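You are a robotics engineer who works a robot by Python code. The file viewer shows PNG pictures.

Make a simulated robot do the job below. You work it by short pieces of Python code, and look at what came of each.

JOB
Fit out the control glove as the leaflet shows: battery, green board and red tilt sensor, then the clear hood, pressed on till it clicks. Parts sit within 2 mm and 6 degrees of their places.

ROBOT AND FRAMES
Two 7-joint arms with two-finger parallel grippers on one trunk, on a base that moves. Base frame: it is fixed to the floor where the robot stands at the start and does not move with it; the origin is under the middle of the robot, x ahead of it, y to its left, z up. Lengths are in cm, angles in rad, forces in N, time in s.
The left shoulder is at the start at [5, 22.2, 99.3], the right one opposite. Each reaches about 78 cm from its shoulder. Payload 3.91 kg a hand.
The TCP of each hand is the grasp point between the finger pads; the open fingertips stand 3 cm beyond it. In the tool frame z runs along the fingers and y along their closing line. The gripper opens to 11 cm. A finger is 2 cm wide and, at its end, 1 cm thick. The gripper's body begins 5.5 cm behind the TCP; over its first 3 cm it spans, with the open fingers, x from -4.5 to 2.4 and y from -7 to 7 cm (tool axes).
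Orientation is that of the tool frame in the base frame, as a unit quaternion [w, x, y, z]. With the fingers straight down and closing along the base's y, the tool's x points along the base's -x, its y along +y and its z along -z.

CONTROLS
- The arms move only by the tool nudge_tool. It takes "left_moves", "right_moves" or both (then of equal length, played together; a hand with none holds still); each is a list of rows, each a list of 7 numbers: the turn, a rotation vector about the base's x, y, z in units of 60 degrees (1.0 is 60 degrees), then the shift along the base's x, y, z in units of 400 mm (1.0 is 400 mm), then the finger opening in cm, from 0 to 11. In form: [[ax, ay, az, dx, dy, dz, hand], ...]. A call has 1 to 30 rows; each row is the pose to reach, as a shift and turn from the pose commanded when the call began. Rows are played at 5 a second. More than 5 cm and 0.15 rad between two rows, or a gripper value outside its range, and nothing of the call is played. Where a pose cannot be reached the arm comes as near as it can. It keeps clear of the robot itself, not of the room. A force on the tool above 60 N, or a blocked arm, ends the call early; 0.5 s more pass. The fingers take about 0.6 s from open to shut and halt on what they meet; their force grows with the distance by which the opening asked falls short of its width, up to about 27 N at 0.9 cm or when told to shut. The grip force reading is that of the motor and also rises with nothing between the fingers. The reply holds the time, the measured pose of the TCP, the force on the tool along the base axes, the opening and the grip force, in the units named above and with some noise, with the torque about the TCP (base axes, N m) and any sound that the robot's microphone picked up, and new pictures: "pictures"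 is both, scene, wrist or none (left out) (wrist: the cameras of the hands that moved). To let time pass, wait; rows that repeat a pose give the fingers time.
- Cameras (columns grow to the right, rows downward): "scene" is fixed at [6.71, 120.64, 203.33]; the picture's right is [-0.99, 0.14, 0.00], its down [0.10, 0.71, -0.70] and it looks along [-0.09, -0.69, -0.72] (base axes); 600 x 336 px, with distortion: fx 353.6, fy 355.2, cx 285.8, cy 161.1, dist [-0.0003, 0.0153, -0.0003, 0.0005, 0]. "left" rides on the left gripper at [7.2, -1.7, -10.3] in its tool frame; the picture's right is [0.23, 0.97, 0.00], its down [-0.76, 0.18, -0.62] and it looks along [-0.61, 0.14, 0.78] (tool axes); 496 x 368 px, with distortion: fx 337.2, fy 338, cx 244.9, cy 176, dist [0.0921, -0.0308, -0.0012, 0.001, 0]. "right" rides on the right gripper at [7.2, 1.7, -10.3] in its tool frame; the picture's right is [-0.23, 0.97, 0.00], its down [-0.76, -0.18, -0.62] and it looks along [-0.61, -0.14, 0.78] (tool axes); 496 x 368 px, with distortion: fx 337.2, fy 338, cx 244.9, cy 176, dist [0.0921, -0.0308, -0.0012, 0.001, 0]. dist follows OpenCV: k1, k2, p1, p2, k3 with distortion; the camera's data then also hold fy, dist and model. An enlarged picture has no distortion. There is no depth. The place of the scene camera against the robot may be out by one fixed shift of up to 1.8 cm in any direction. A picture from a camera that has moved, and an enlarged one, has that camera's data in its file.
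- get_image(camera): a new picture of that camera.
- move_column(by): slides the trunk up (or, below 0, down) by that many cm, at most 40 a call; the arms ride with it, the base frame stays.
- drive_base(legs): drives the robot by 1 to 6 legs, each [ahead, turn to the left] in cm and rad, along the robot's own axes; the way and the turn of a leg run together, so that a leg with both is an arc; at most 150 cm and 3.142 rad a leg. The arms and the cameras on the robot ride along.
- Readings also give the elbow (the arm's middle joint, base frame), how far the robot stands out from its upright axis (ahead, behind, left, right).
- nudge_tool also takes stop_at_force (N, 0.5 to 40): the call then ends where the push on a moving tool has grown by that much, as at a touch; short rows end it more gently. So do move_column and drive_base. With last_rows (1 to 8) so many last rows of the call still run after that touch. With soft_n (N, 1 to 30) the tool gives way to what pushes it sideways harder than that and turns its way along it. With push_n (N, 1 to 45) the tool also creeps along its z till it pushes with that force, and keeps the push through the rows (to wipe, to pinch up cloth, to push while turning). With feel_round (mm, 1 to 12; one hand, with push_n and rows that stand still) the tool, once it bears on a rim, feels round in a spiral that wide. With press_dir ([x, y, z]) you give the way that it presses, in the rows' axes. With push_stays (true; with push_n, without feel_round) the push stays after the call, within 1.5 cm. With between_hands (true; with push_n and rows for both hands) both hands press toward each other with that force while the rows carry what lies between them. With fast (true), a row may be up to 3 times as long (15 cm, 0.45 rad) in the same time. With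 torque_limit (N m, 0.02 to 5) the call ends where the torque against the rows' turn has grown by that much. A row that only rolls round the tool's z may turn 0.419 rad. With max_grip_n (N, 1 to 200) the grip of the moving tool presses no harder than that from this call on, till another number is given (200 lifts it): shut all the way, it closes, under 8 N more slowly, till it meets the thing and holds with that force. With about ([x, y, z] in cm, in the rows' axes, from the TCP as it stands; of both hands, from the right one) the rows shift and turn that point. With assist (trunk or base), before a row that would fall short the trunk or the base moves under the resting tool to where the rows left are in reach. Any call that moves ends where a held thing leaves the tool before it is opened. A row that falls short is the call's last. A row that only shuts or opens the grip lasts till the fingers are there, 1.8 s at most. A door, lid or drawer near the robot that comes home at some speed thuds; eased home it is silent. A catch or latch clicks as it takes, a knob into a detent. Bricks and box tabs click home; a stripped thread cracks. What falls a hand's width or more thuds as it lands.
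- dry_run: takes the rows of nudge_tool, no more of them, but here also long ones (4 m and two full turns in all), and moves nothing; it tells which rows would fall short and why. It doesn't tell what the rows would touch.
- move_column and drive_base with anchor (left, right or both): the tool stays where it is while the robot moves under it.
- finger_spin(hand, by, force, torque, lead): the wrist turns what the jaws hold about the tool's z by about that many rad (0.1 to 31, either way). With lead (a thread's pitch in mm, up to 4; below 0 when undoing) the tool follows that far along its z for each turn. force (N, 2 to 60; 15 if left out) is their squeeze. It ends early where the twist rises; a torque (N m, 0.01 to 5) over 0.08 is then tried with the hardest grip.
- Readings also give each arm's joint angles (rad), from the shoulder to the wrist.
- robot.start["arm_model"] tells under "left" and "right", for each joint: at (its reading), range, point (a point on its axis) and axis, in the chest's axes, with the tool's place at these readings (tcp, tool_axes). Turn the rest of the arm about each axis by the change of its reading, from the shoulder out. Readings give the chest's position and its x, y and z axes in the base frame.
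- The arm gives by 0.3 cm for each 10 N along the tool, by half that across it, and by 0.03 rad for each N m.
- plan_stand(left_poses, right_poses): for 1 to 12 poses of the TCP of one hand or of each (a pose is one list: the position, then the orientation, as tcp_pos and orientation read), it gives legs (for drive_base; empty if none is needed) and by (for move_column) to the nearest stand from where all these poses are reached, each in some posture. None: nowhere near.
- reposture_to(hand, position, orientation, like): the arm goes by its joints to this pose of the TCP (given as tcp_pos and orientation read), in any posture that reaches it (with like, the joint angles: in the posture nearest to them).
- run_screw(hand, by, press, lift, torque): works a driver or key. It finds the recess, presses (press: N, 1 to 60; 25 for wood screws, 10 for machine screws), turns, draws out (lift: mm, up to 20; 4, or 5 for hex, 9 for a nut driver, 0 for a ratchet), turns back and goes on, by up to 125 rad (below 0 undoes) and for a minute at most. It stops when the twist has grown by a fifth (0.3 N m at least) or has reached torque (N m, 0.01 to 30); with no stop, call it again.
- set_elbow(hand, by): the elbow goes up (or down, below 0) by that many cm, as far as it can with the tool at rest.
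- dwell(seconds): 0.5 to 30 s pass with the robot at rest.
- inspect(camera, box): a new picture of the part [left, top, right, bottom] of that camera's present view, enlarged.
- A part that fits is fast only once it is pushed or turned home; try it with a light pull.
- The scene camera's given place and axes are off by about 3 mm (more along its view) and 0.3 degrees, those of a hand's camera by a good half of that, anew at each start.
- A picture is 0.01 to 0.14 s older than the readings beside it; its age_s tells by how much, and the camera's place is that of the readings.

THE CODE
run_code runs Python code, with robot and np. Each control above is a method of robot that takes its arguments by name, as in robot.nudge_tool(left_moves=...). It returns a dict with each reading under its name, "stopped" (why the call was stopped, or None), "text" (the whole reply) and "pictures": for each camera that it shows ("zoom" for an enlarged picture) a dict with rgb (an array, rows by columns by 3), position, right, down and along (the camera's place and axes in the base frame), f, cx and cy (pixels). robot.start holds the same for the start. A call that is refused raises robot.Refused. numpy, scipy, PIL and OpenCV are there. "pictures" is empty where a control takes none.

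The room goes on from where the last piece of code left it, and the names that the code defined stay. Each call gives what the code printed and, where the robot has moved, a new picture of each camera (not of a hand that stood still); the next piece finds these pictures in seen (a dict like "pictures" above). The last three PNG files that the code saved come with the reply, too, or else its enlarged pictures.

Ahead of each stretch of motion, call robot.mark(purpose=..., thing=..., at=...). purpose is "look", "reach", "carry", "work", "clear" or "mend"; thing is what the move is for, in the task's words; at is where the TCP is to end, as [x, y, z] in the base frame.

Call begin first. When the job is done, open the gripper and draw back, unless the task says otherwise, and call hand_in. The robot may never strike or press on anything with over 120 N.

Request:
begin()

```text
The code runs in /workdir/runs/start0.
clock: 0.0
left_tcp_pos: [43.02, 4.71, 105.93]
left_orientation: [0.0, -0.001, 1.0, -0.001]
left_wrist_force: [0.2, 0.4, -0.7]
left_wrist_torque: [0.0, 0.04, 0.0]
left_gripper_width: 11.0
left_gripper_force: 0.1
left_joint angles: [2.002, 0.253, -1.318, 1.297, -1.232, 2.011, -1.967]
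left_elbow: [31.61, 27.93, 112.21]
right_tcp_pos: [37.22, -28.08, 114.76]
right_orientation: [0.001, 0.001, 1.0, 0.0]
right_wrist_force: [0.9, 0.8, -0.4]
right_wrist_torque: [0.02, 0.01, -0.04]
right_gripper_width: 11.02
right_gripper_force: 0.0
right_joint angles: [-0.284, 2.48, 0.787, 1.393, -0.716, 1.927, -2.651]
right_elbow: [13.1, -39.47, 122.28]
trunk travel left (down, up): [-23.5, 24.7]
robot x, y, heading: [-0.15, -0.12, 0.0]
stands out: [47.6, 29.3, 34.7, 46.7]
chest position: [0.08, -0.06, 99.3]
chest axes: [[1.0, 0.0, 0.0], [0.0, 1.0, 0.0], [0.0, 0.0, 1.0]]
at 0 s; pictures: scene, right, left
```

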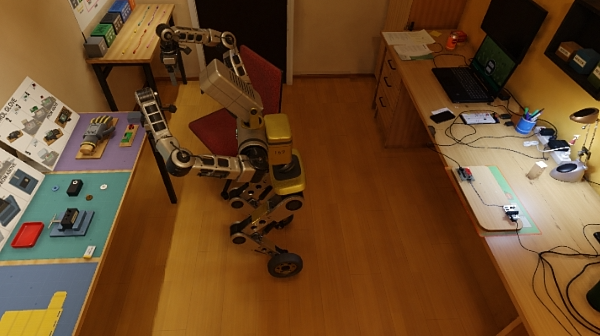

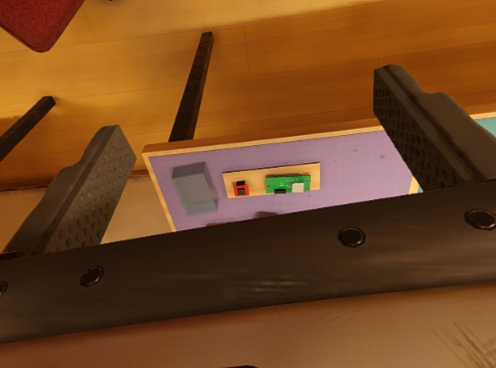

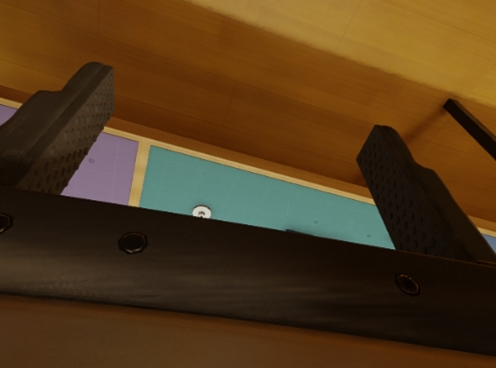

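```python
from PIL import Image
print(robot.start.keys())
for k,v in robot.start['pictures'].items():
    print(k,{a:(b if a!='rgb' else b.shape) for a,b in v.items()})
z1=robot.inspect(camera='scene',box=[0,70,100,180])
z2=robot.inspect(camera='scene',box=[60,105,160,175])
z3=robot.inspect(camera='right',box=[160,140,330,240])
print(z1['text']); print({a:(b if a!='rgb' else b.shape) for a,b in z1['pictures']['zoom'].items()})
```

```text
dict_keys(['stopped', 'text', 'clock', 'left_tcp_pos', 'left_orientation', 'left_wrist_force', 'left_wrist_torque', 'left_gripper_width', 'left_gripper_force', 'left_joint angles', 'left_elbow', 'right_tcp_pos', 'right_orientation', 'right_wrist_force', 'right_wrist_torque', 'right_gripper_width', 'right_gripper_force', 'right_joint angles', 'right_elbow', 'trunk travel left (down, up)', 'robot x, y, heading', 'stands out', 'chest position', 'chest axes', 'pictures', 'arm_model'])
scene {'position': array([  6.71, 120.64, 203.33]), 'right': array([-0.9908,  0.1354,  0.    ]), 'down': array([ 0.097 ,  0.7098, -0.6977]), 'along': array([-0.0945, -0.6913, -0.7164]), 'f': 353.6, 'cx': 285.8, 'cy': 161.1, 'fy': 355.2, 'dist': array([-0.0003,  0.0153, -0.0003,  0.0005,  0.    ]), 'model': 'radial', 'age_s': 0.035, 'rgb': (336, 600, 3)}
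right {'position': array([ 29.91, -26.5 , 125.15]), 'right': array([2.279e-01, 9.737e-01, 8.000e-04]), 'down': array([ 0.7612, -0.1786,  0.6233]), 'along': array([ 0.607 , -0.1415, -0.782 ]), 'f': 337.2, 'cx': 244.9, 'cy': 176.0, 'fy': 338.0, 'dist': array([ 0.0921, -0.0308, -0.0012,  0.001 ,  0.    ]), 'model': 'radial', 'age_s': 0.025, 'rgb': (368, 496, 3)}
left {'position': array([ 35.82,   3.02, 116.18]), 'right': array([-2.266e-01,  9.740e-01, -2.000e-04]), 'down': array([0.761 , 0.1771, 0.6242]), 'along': array([ 0.6079,  0.1412, -0.7813]), 'f': 337.2, 'cx': 244.9, 'cy': 176.0, 'fy': 338.0, 'dist': array([ 0.0921, -0.0308, -0.0012,  0.001 ,  0.    ]), 'model': 'radial', 'age_s': 0.026, 'rgb': (368, 496, 3)}
3.03 times; it has an f, cx and cy of its own
{'position': array([  6.71, 120.64, 203.33]), 'right': array([-0.9908,  0.1354,  0.    ]), 'down': array([ 0.097 ,  0.7098, -0.6977]), 'along': array([-0.0945, -0.6913, -0.7164]), 'f': 1073.1, 'cx': 958.5, 'cy': 274.7, 'age_s': 0.035, 'rgb': (332, 600, 3)}
at 0 s; pictures: 002_zoom.png, 003_zoom.png, 004_zoom.png
```

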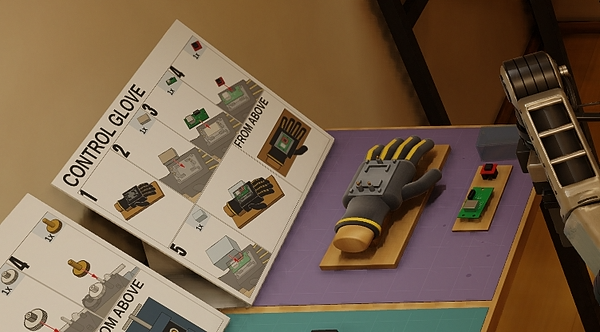

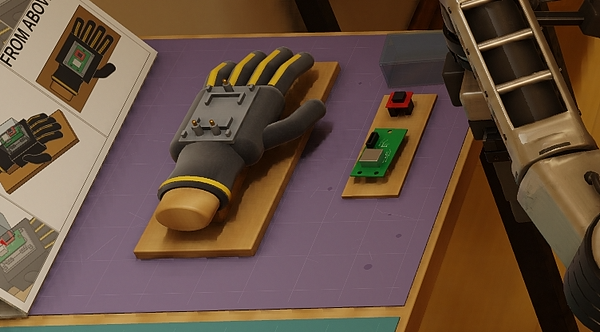

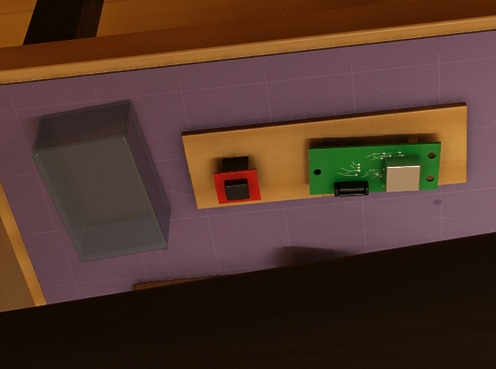

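```python
def zoom(cam,box,name=None):
    r=robot.inspect(camera=cam,box=box); p=r['pictures']['zoom']
    return p
def sv(p,name,s=1):
    a=p['rgb'] if isinstance(p,dict) else p
    im=Image.fromarray(a)
    if s!=1: im=im.resize((int(im.width*s),int(im.height*s)),Image.LANCZOS)
    im.save(name)
a=zoom('scene',[0,75,80,125]); b=zoom('scene',[0,100,80,150]); c=zoom('scene',[10,125,90,175])
sv(a,'a.png',2);sv(b,'b.png',2);sv(c,'c.png',2)
```

```text
at 0 s; pictures: a.png, b.png, c.png
```

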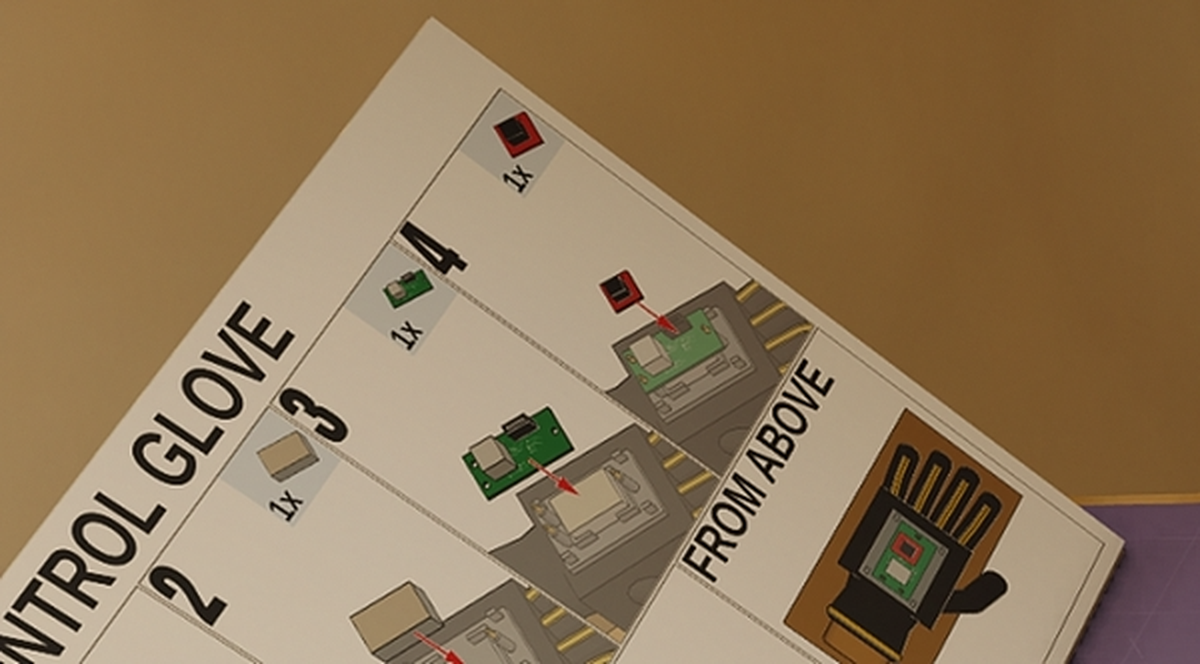

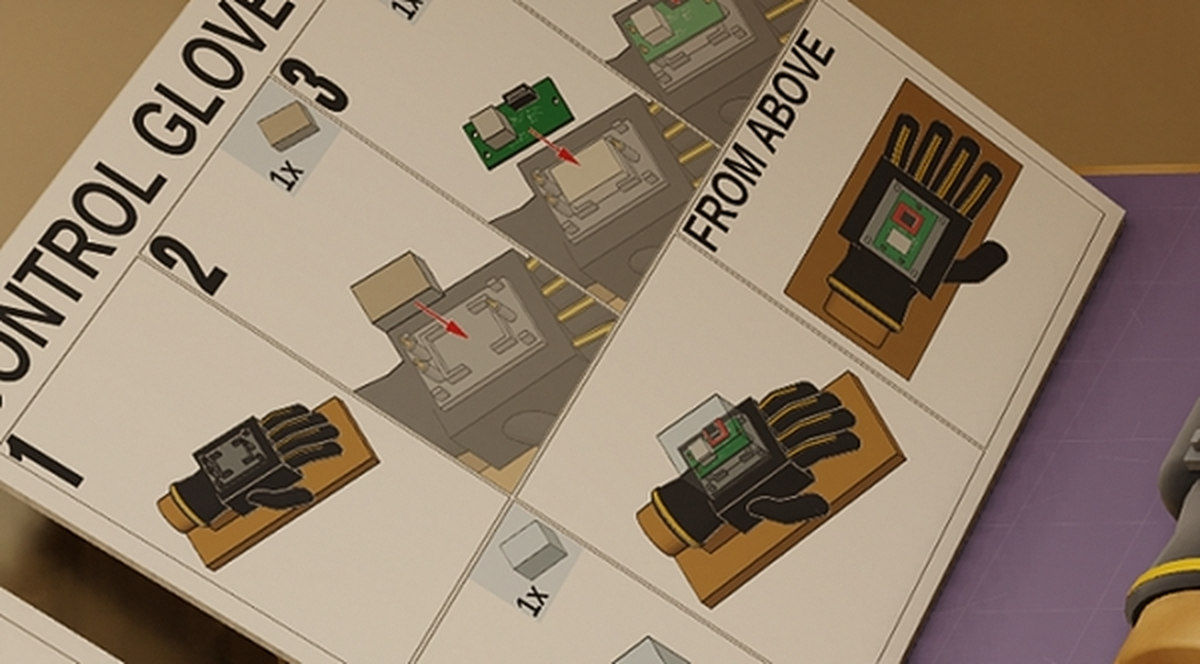

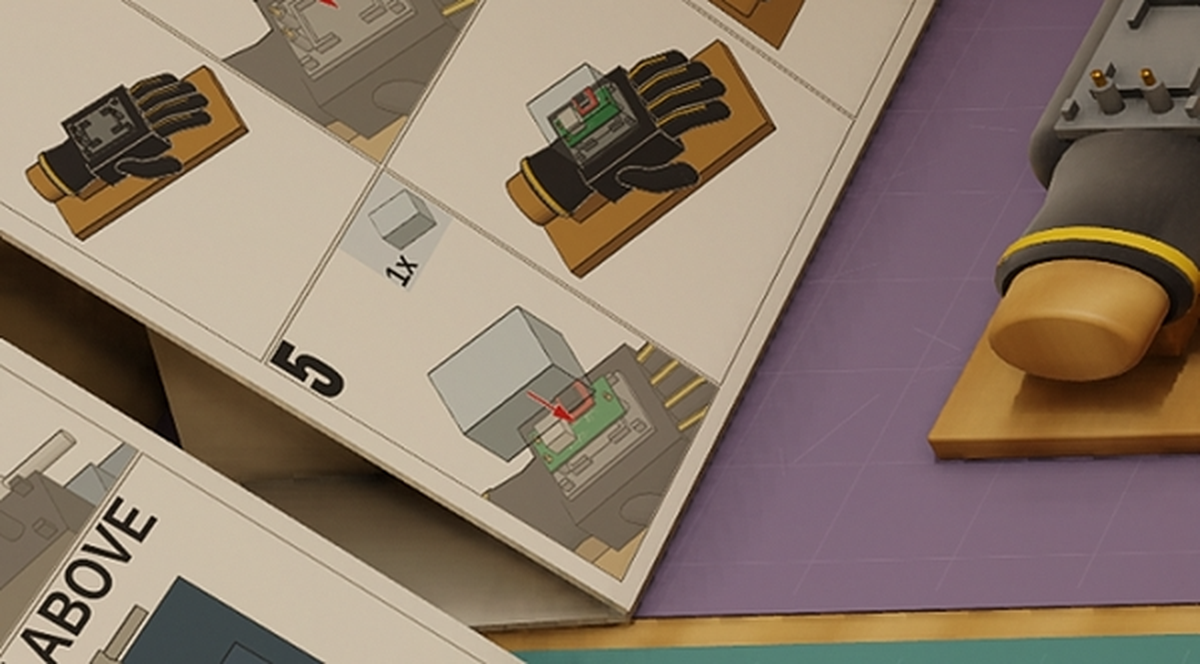

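```python
a=zoom('scene',[100,105,160,150]); b=zoom('scene',[65,110,125,162]); c=zoom('scene',[0,160,150,270])
sv(a,'a.png',2);sv(b,'b.png',2);sv(c,'c.png',2)
```

```text
at 0 s; pictures: a.png, b.png, c.png
```

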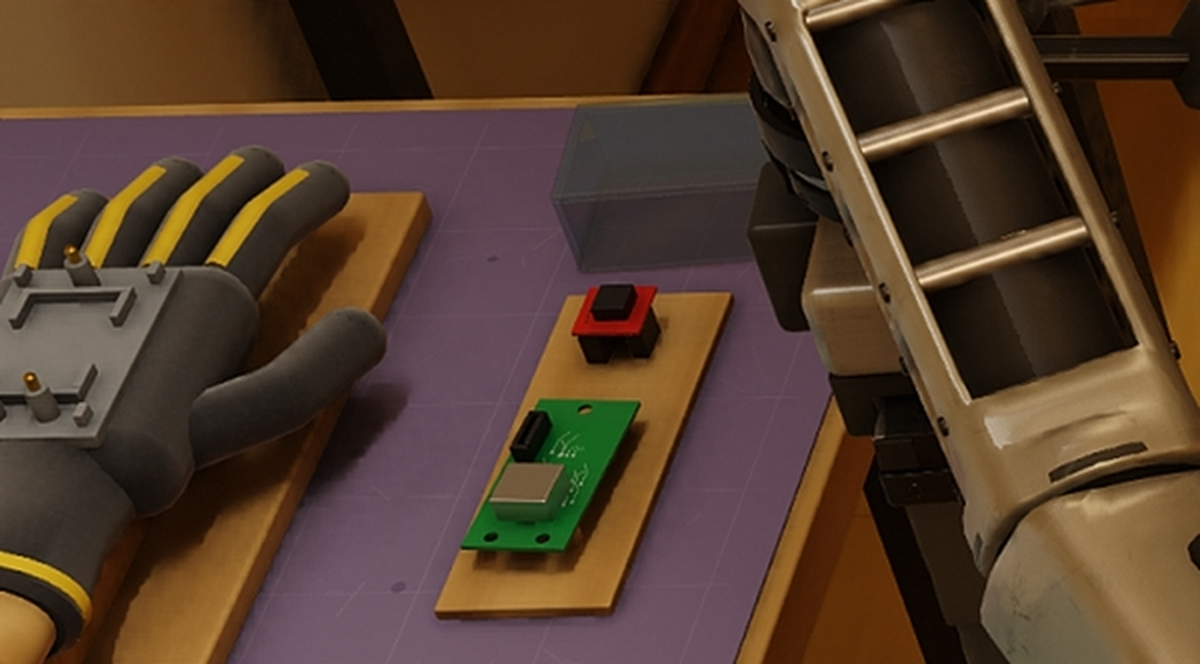

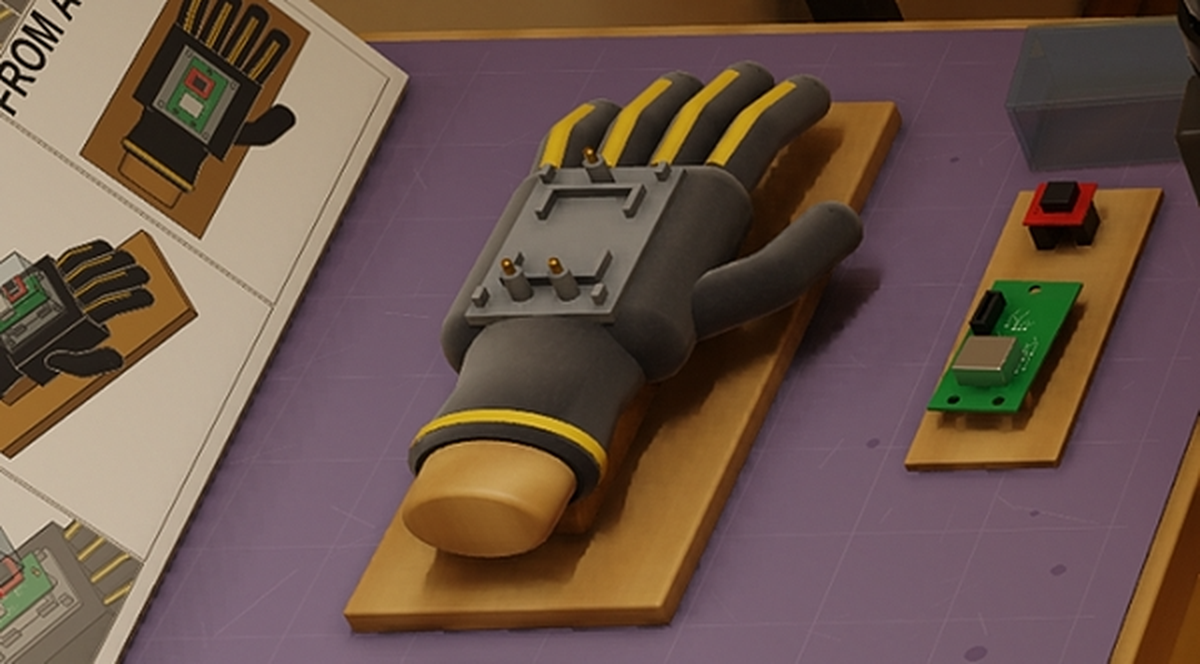

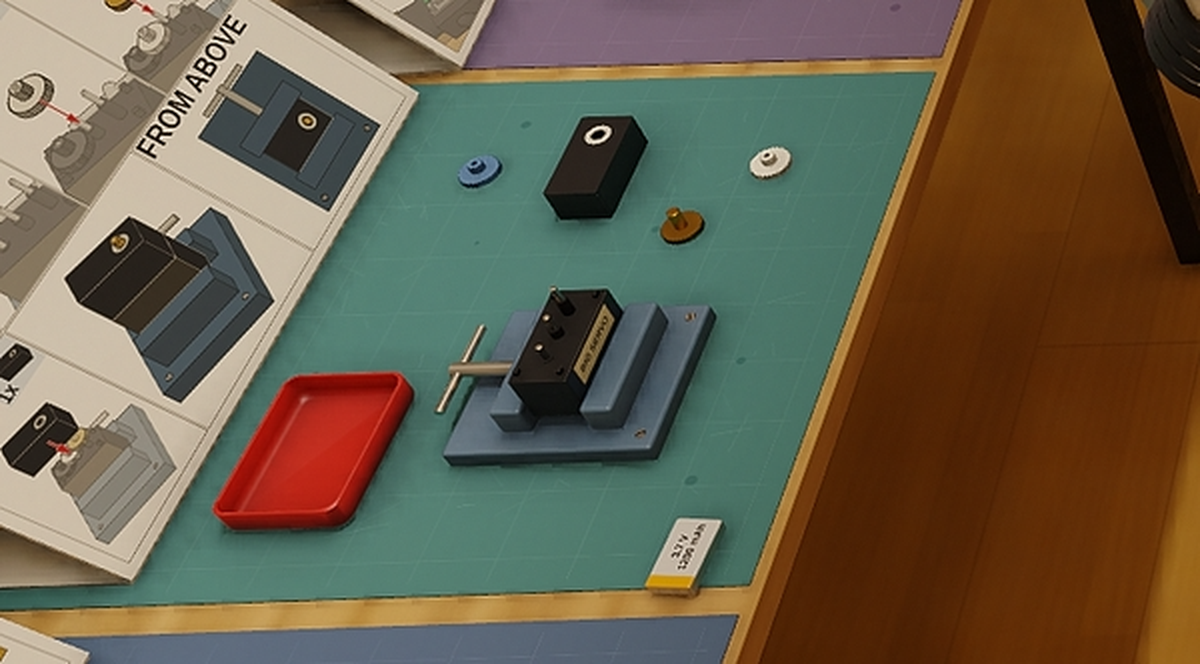

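```python
import cv2
from scipy.spatial.transform import Rotation as Rot
def ray(p,u,v):
    fx=p['f']; fy=p.get('fy',fx) or fx
    if p.get('dist') is not None and np.any(np.array(p['dist'])!=0):
        K=np.array([[fx,0,p['cx']],[0,fy,p['cy']],[0,0,1.]])
        x,y=cv2.undistortPoints(np.array([[[u,v]]],float),K,np.array(p['dist'],float))[0,0]
    else: x,y=(u-p['cx'])/fx,(v-p['cy'])/fy
    d=x*np.array(p['right'])+y*np.array(p['down'])+np.array(p['along'])
    return np.array(p['position'],float),d/np.linalg.norm(d)
def onz(p,u,v,z):
    o,d=ray(p,u,v); return o+d*(z-o[2])/d[2]
def proj(p,X):
    X=np.atleast_2d(np.array(X,float))-np.array(p['position'])
    c=np.stack([X@p['right'],X@p['down'],X@p['along']],1)
    fx=p['f']; fy=p.get('fy',fx) or fx
    K=np.array([[fx,0,p['cx']],[0,fy,p['cy']],[0,0,1.]])
    dist=np.array(p['dist'],float) if p.get('dist') is not None else np.zeros(5)
    return cv2.projectPoints(c,np.zeros(3),np.zeros(3),K,dist)[0][:,0]
def tri(*obs):
    A=np.zeros((3,3));b=np.zeros(3);rs=[]
    for p,u,v in obs:
        o,d=ray(p,u,v);M=np.eye(3)-np.outer(d,d);A+=M;b+=M@o;rs.append((o,M))
    X=np.linalg.solve(A,b)
    return X,[round(float(np.linalg.norm(M@(X-o))),3) for o,M in rs]
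np.set_printoptions(precision=3,suppress=True)
S0=robot.start['pictures']['scene'];R0=robot.start['pictures']['right'];L0=robot.start['pictures']['left']
za=a; zb=b; zc=c; zr=z3['pictures']['zoom']
print('board hole far',tri((za,586/2,409/2),(zr,317.5,172)))
print('board hole near1',tri((za,543/2,539/2),(zr,431,155.5)))
print('board hole near2',tri((za,490/2,537/2),(zr,430,178.5)))
print('plate corner',tri((za,733/2,293/2),(zr,182.5,132.5)))
print('plate corner',tri((za,611/2,609/2),(zr,466.5,103)))
print('plate corner',tri((za,435/2,611/2),(zr,466.5,182)))
print('white gear',tri((zc,769/2,156/2),(L0,202,212)))
bt=zoom('scene',[70,235,115,268]); sv(bt,'a.png',2)
d=zoom('scene',[0,250,130,336]); sv(d,'b.png',2)
d=zoom('scene',[70,0,200,80]); sv(d,'c.png',2)
```

```text
board hole far (array([ 69.794, -31.388,  78.618]), [0.471, 0.471])
board hole near1 (array([ 70.053, -24.39 ,  78.681]), [0.489, 0.489])
board hole near2 (array([ 71.877, -24.674,  78.717]), [0.508, 0.508])
plate corner (array([ 66.103, -39.1  ,  77.165]), [0.579, 0.579])
plate corner (array([ 67.622, -21.78 ,  77.428]), [0.559, 0.559])
plate corner (array([ 73.718, -22.385,  77.547]), [0.487, 0.487])
white gear (array([75.2  ,  4.753, 77.96 ]), [0.754, 0.754])
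at 0 s; pictures: a.png, b.png, c.png
```

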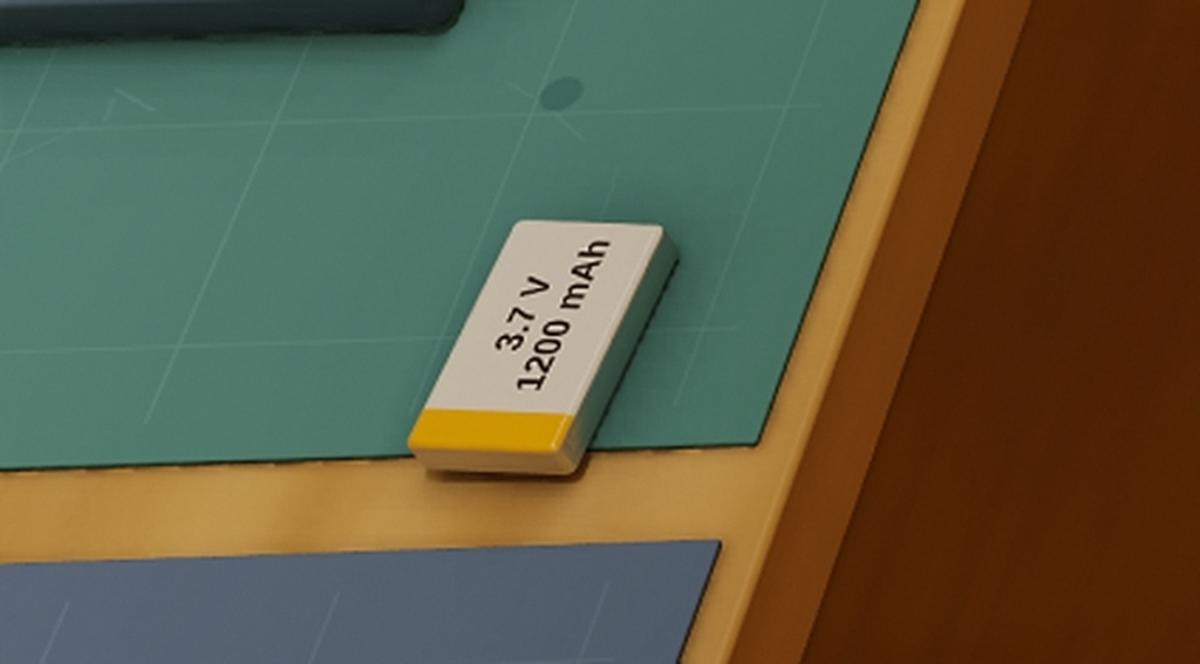

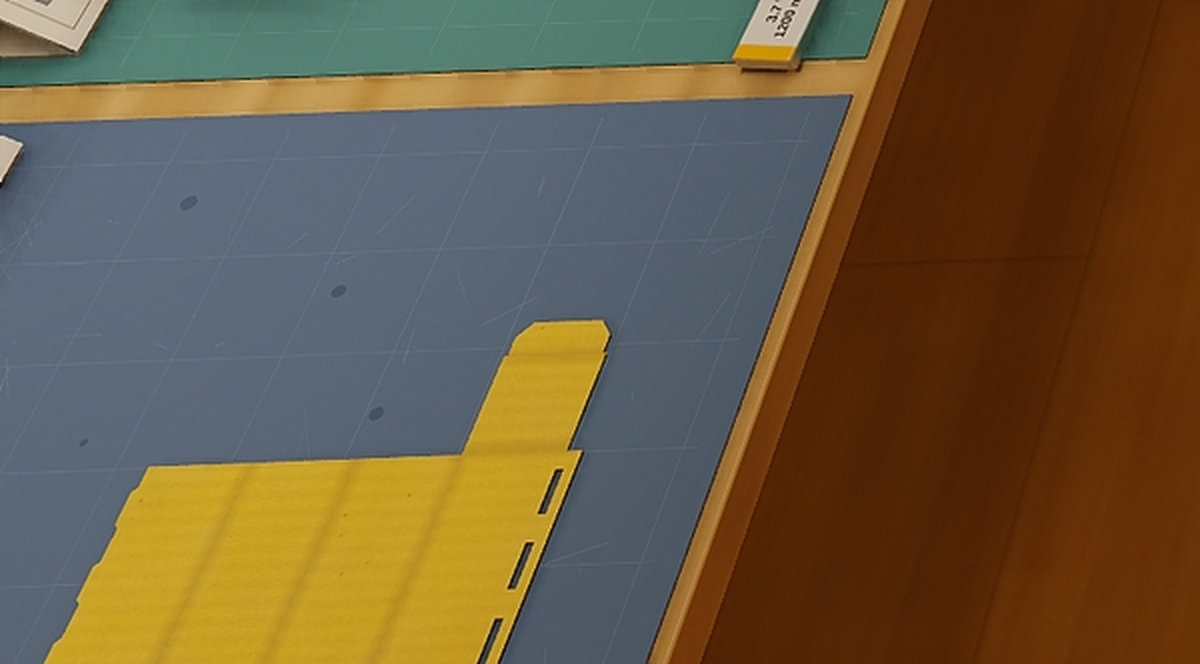

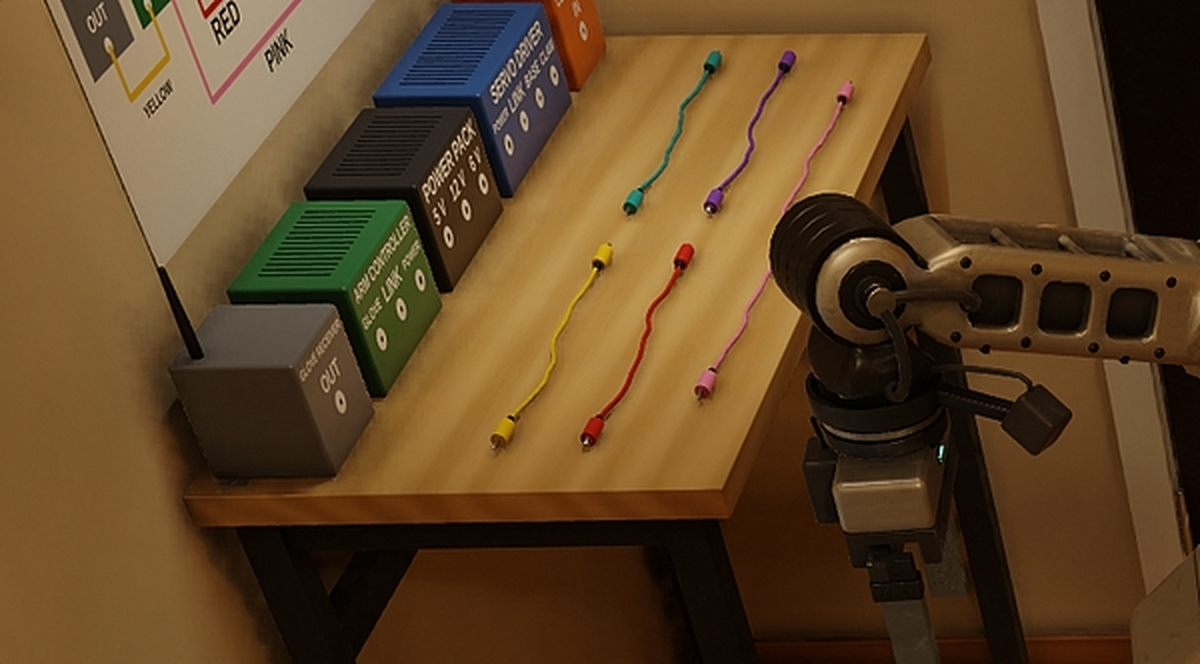

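```python
zt=77.0
for n,uv in dict(bat1=(515,221),bat2=(663,226),bat3=(558,452),bat4=(408,446)).items(): print(n,onz(bt,uv[0]/2,uv[1]/2,zt+0.9))
print('table edge',onz(bt,935/2,0,zt),onz(bt,705/2,662/2,zt))
for n,uv in dict(base1=(345,613),base2=(668,609),base3=(897,101)).items(): print(n,onz(zb,uv[0]/2,uv[1]/2,zt+1.2))
for z in (83,85,87):
  print(z,[onz(zb,u/2,v/2,z) for u,v in [(506,261),(554,260),(589,151)]])
print('hood',[onz(zr,u,v,zt+4) for u,v in [(32,151),(124,135),(166,247),(82,261)]])
print('table edge R', onz(R0,142,147,zt), onz(R0,380,121,zt))
print('leaflet bottom', onz(zb,409/2,77/2,zt), onz(zb,120/2,655/2,zt))
# leaflet panels
def rot(p,ang,s=2):
    im=Image.fromarray(p['rgb']).resize((p['rgb'].shape[1]*s,p['rgb'].shape[0]*s),Image.LANCZOS)
    return im.rotate(ang,Image.BICUBIC,expand=True)
p=zoom('scene',[48,104,78,128]); rot(p,-55).save('a.png')
p=zoom('scene',[27,91,57,117]); rot(p,-55).save('b.png')
p=zoom('scene',[18,112,44,133]); rot(p,-55).save('c.png')
```

```text
bat1 [75.128 35.783 77.9  ]
bat2 [72.187 36.299 77.9  ]
bat3 [73.033 41.187 77.9  ]
bat4 [75.947 40.659 77.9  ]
table edge [68.366 30.982 77.   ] [69.639 45.614 77.   ]
base1 [ 93.825 -16.389  78.2  ]
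base2 [ 81.449 -14.918  78.2  ]
base3 [ 78.634 -46.076  78.2  ]
83 [array([ 89.566, -31.219,  83.   ]), array([ 87.659, -31.021,  83.   ]), array([ 87.904, -38.011,  83.   ])]
85 [array([ 88.189, -28.695,  85.   ]), array([ 86.314, -28.5  ,  85.   ]), array([ 86.555, -35.374,  85.   ])]
87 [array([ 86.812, -26.171,  87.   ]), array([ 84.968, -25.979,  87.   ]), array([ 85.205, -32.737,  87.   ])]
hood [array([ 61.886, -46.672,  81.   ]), array([ 61.977, -41.178,  81.   ]), array([ 71.037, -41.322,  81.   ]), array([ 71.01 , -46.817,  81.   ])]
table edge R [ 57.198 -50.776  77.   ] [ 61.331 -11.719  77.   ]
leaflet bottom [101.088 -52.35   77.   ] [102.686 -16.482  77.   ]
at 0 s; pictures: a.png, b.png, c.png
```

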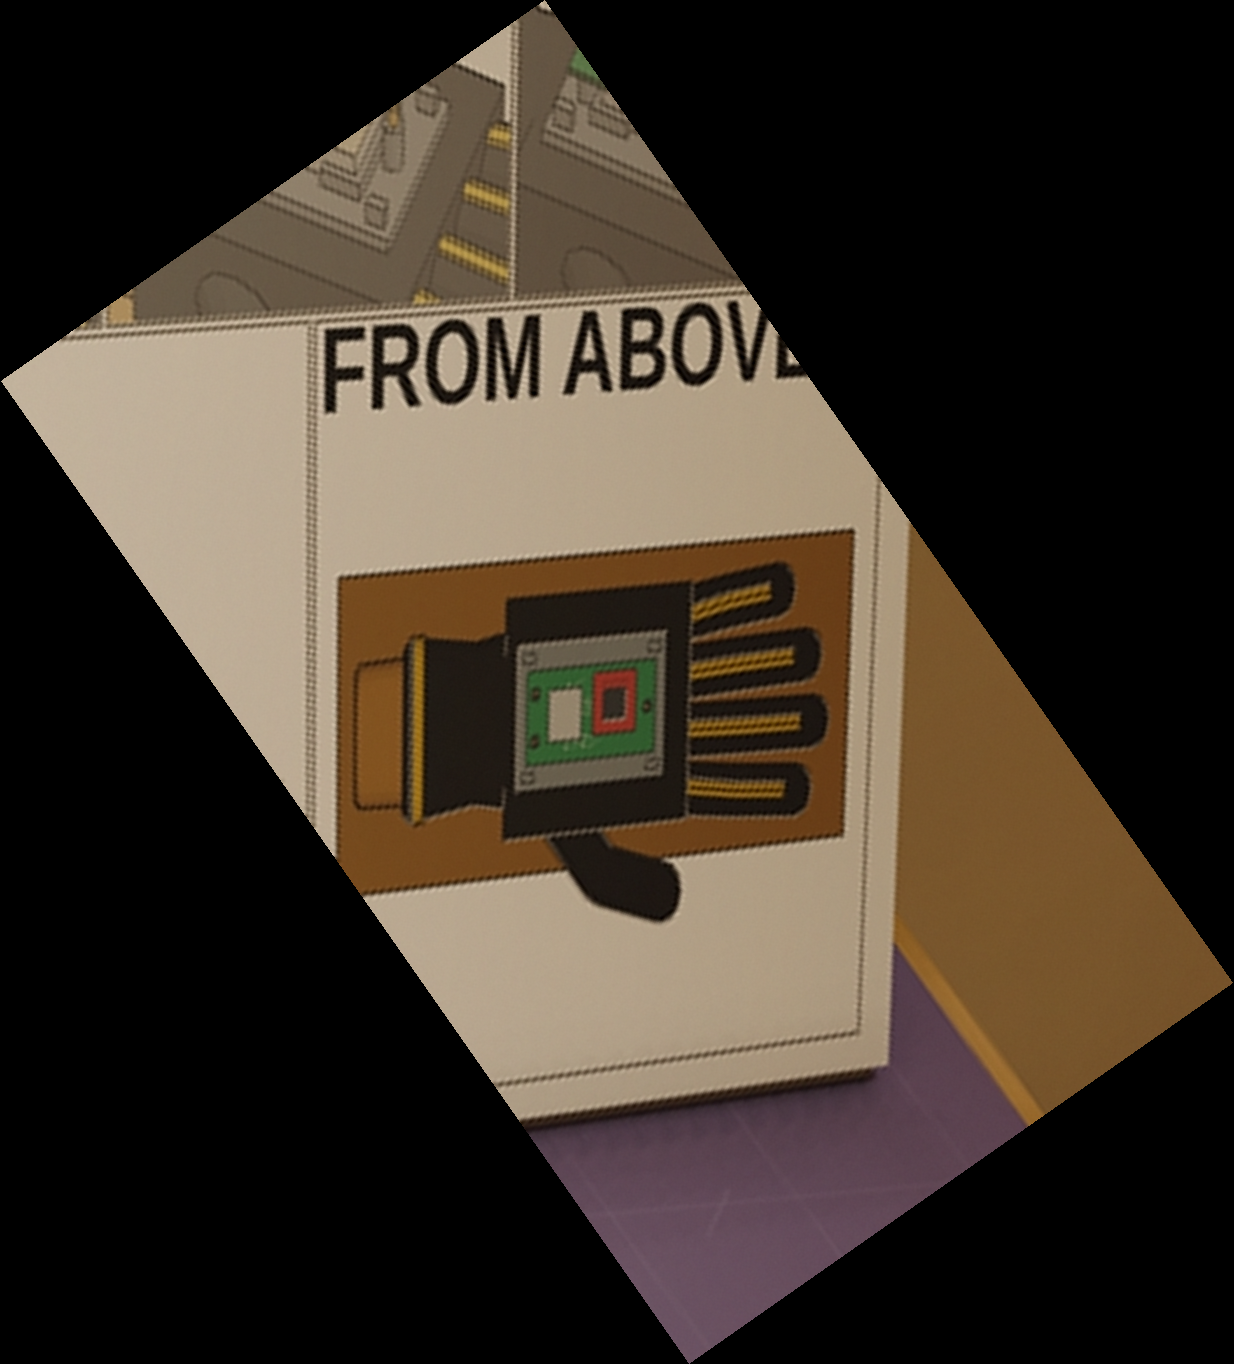

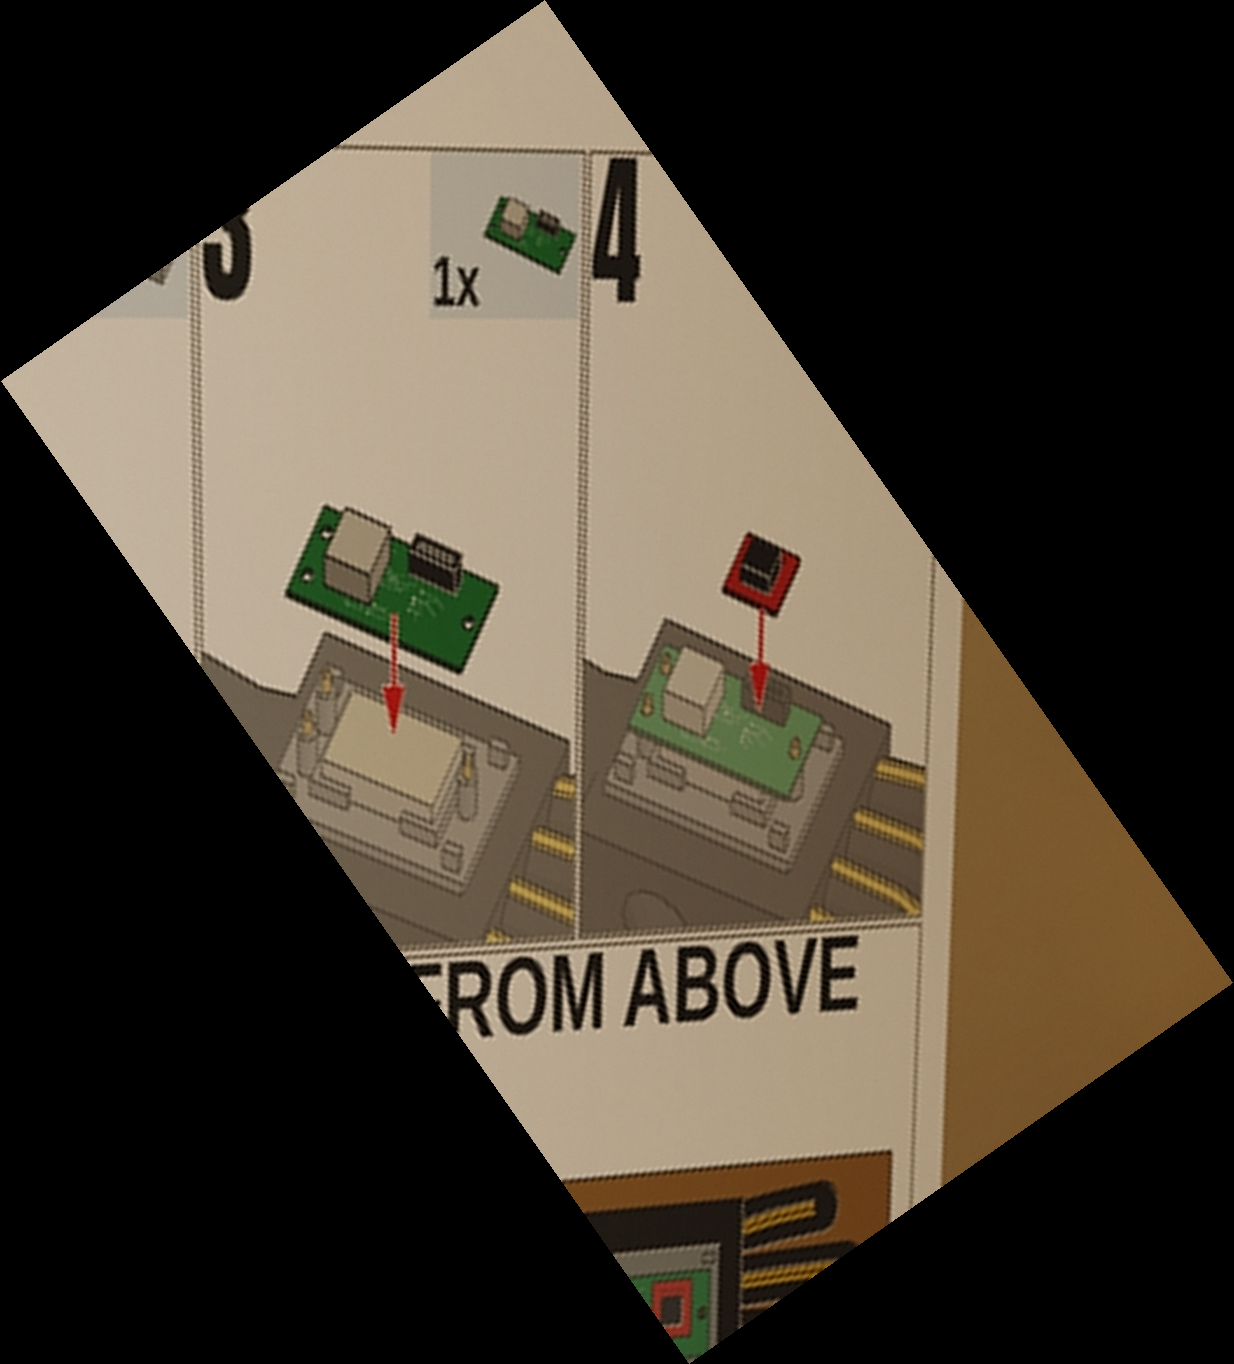

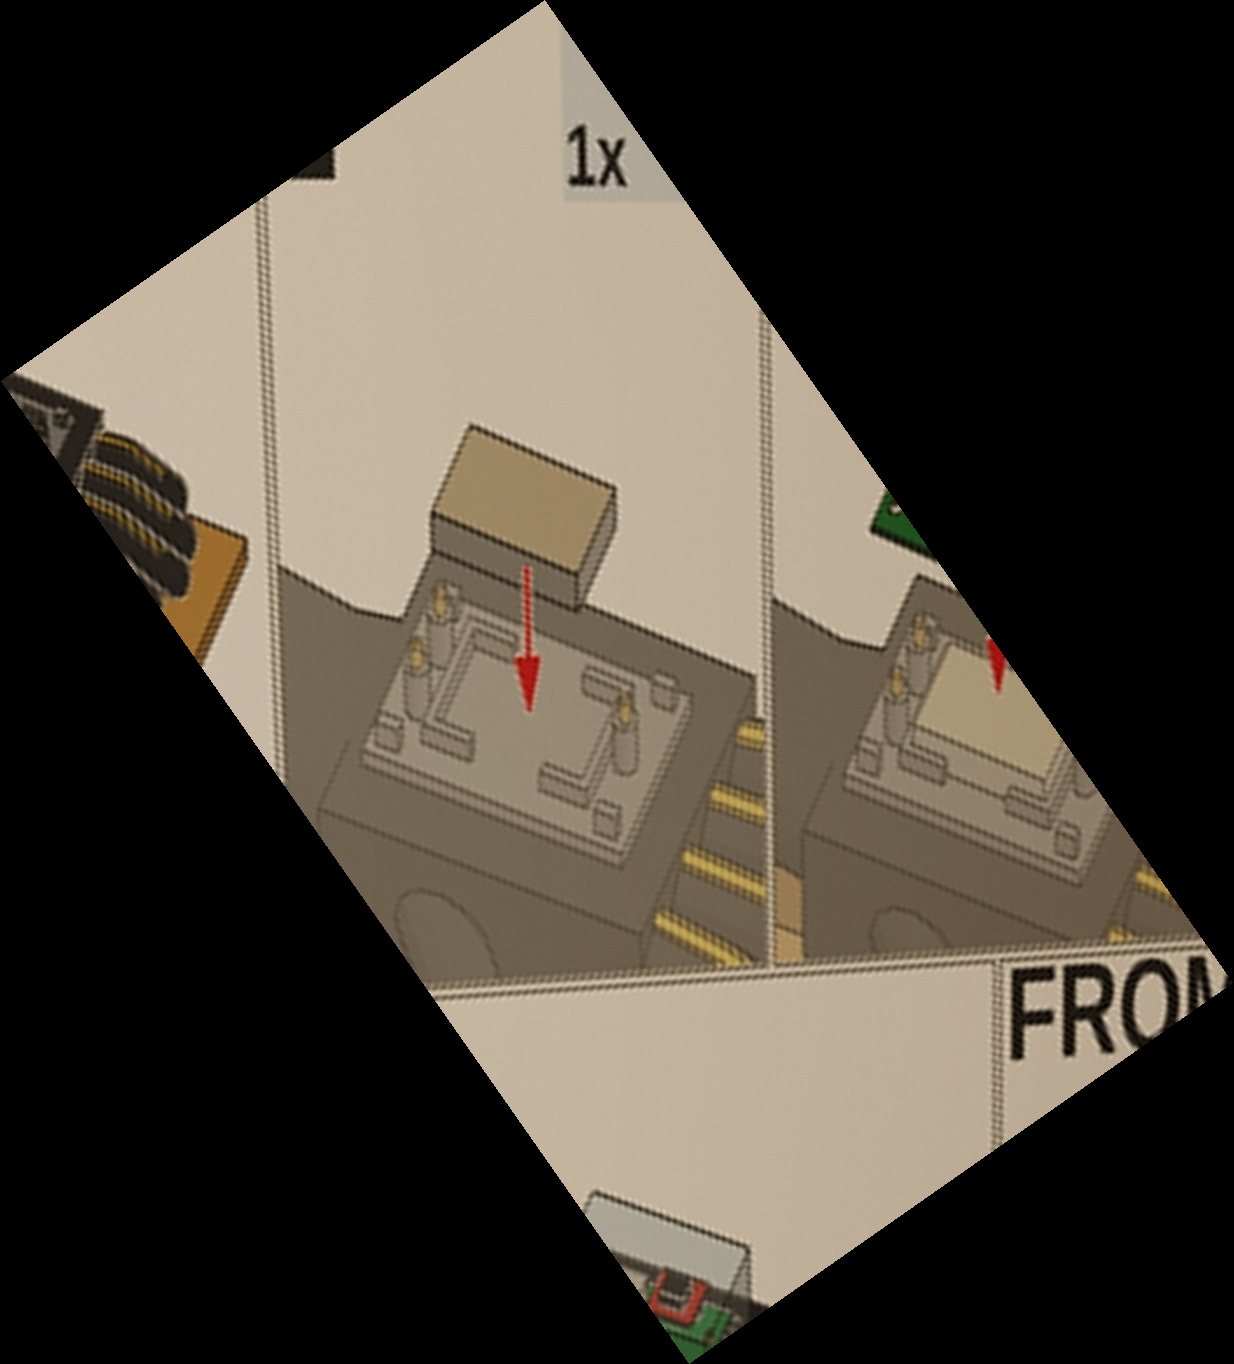

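```python
import json
print(robot.start['arm_model'])
R_down=Rot.from_quat([0,1,0,0])
def ori(yaw_deg): return Rot.from_euler('z',yaw_deg,degrees=True)*R_down
def q(R): x=R.as_quat(); return [float(x[3]),float(x[0]),float(x[1]),float(x[2])]
def Rq(w): return Rot.from_quat([w[1],w[2],w[3],w[0]])
def pose(p,yaw): return list(map(float,p))+q(ori(yaw))
def ps(**k):
    try:
        r=robot.plan_stand(**k); print(r['text'] if r else None)
    except Exception as e: print('ERR',e)
ps(left_poses=[pose([74,38.5,80],-100),pose([74,38.5,90],-100)])
ps(left_poses=[pose([74,38.5,80],-100),pose([74,38.5,90],-100),pose([87,-32,86],-96),pose([87,-32,94],-96)])
ps(left_poses=[pose([74,38.5,80],80),pose([74,38.5,90],80),pose([87,-32,86],84),pose([87,-32,94],84)])
for y in (84,-96):
  rp=[pose([70.4,-28,81],y),pose([69.5,-36.5,81],y),pose([66.5,-44,81],0),pose([87,-32,86],y),pose([87,-32,96],y)]
  ps(right_poses=rp)
  ps(left_poses=[pose([74,38.5,80],-100),pose([74,38.5,90],-100),pose([87,-32,86],-96),pose([87,-32,94],-96)],right_poses=rp)
print('chair',[onz(S0,u,v,46) for u,v in [(189,125),(215,153),(225,108)]])
print('leg',onz(S0,174,202,0),onz(R0,207,33,0),onz(L0,447,104,0))
print('wheel',onz(S0,285,277,0))
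p=zoom('scene',[130,20,330,300]); sv(p,'a.png',2)
p=zoom('scene',[160,160,330,290]); sv(p,'b.png',2)
```

```text
{'left': {'at': [2.00242, 0.25255, -1.31842, 1.29695, -1.2315, 2.00992, -1.96629], 'range': [[-1.15192, 2.96706], [-0.40143, 2.56563], [-2.56563, 2.56563], [0.03491, 2.51327], [-2.86234, 2.86234], [-2.00713, 2.00713], [-3.00197, 3.00197]], 'point': [[5.0, 15.78, 0.0], [5.0, 22.22, 0.0], [12.85, 24.45, 3.62], [31.41, 27.78, 12.71], [36.25, 21.08, 17.23], [43.08, 4.72, 25.56], [43.08, 4.72, 20.06]], 'axis': [[0.0, -1.0, 0.0], [-0.4183, 0.0, 0.9083], [-0.8795, -0.2498, -0.405], [0.4617, -0.2417, -0.8535], [-0.3489, 0.8351, -0.4253], [0.9227, 0.3855, -0.0001], [0.0, 0.0001, 1.0]], 'slides': [False, False, False, False, False, False, False], 'tcp': [43.08, 4.72, 6.56], 'tool_axes': [[-1.0, -0.0002, 0.0], [-0.0002, 1.0, -0.0001], [0.0, -0.0001, -1.0]]}, 'right': {'at': [-0.28536, 2.48081, 0.78732, 1.39225, -0.71611, 1.92754, -2.65063], 'range': [[-1.15192, 2.96706], [-0.40143, 2.56563], [-2.56563, 2.56563], [0.03491, 2.51327], [-2.86234, 2.86234], [-2.00713, 2.00713], [-3.00197, 3.00197]], 'point': [[5.0, -15.78, 0.0], [5.0, -22.22, 0.0], [6.98, -27.7, 6.76], [13.21, -39.37, 22.98], [20.98, -36.71, 27.62], [37.17, -28.06, 34.47], [37.17, -28.06, 28.97]], 'axis': [[0.0, -1.0, 0.0], [-0.9596, 0.0, 0.2815], [0.2222, -0.6137, 0.7576], [-0.5579, 0.5572, 0.615], [0.8264, 0.4414, 0.3497], [-0.4712, 0.882, 0.0], [0.0003, 0.0002, -1.0]], 'slides': [False, False, False, False, False, False, False], 'tcp': [37.17, -28.06, 15.47], 'tool_axes': [[-1.0, 0.0003, -0.0003], [0.0003, 1.0, 0.0002], [0.0003, 0.0002, -1.0]]}}
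legs: [[30.0, 0.0]]
by: 0.0
legs: [[0.0, -0.197], [38.24, 0.0], [0.0, -0.85]]
by: 0.0
legs: [[0.0, -0.197], [38.24, 0.0], [0.0, -0.85]]
by: 0.0
legs: [[0.0, -0.197], [38.24, 0.0], [0.0, 0.197]]
by: 0.0
legs: [[0.0, -0.166], [45.62, 0.0], [0.0, -0.096]]
by: 10.0
legs: [[0.0, -0.197], [38.24, 0.0], [0.0, 0.197]]
by: 0.0
legs: [[0.0, -0.166], [45.62, 0.0], [0.0, -0.096]]
by: 10.0
chair [array([ 47.403, -74.471,  46.   ]), array([ 29.558, -44.35 ,  46.   ]), array([ 22.491, -90.304,  46.   ])]
leg [ 65.421 -45.834   0.   ] [ 61.783 -47.537   0.   ] [76.635 88.556  0.   ]
wheel [-6.331 21.575  0.   ]
at 0 s; pictures: scene, a.png, b.png
```

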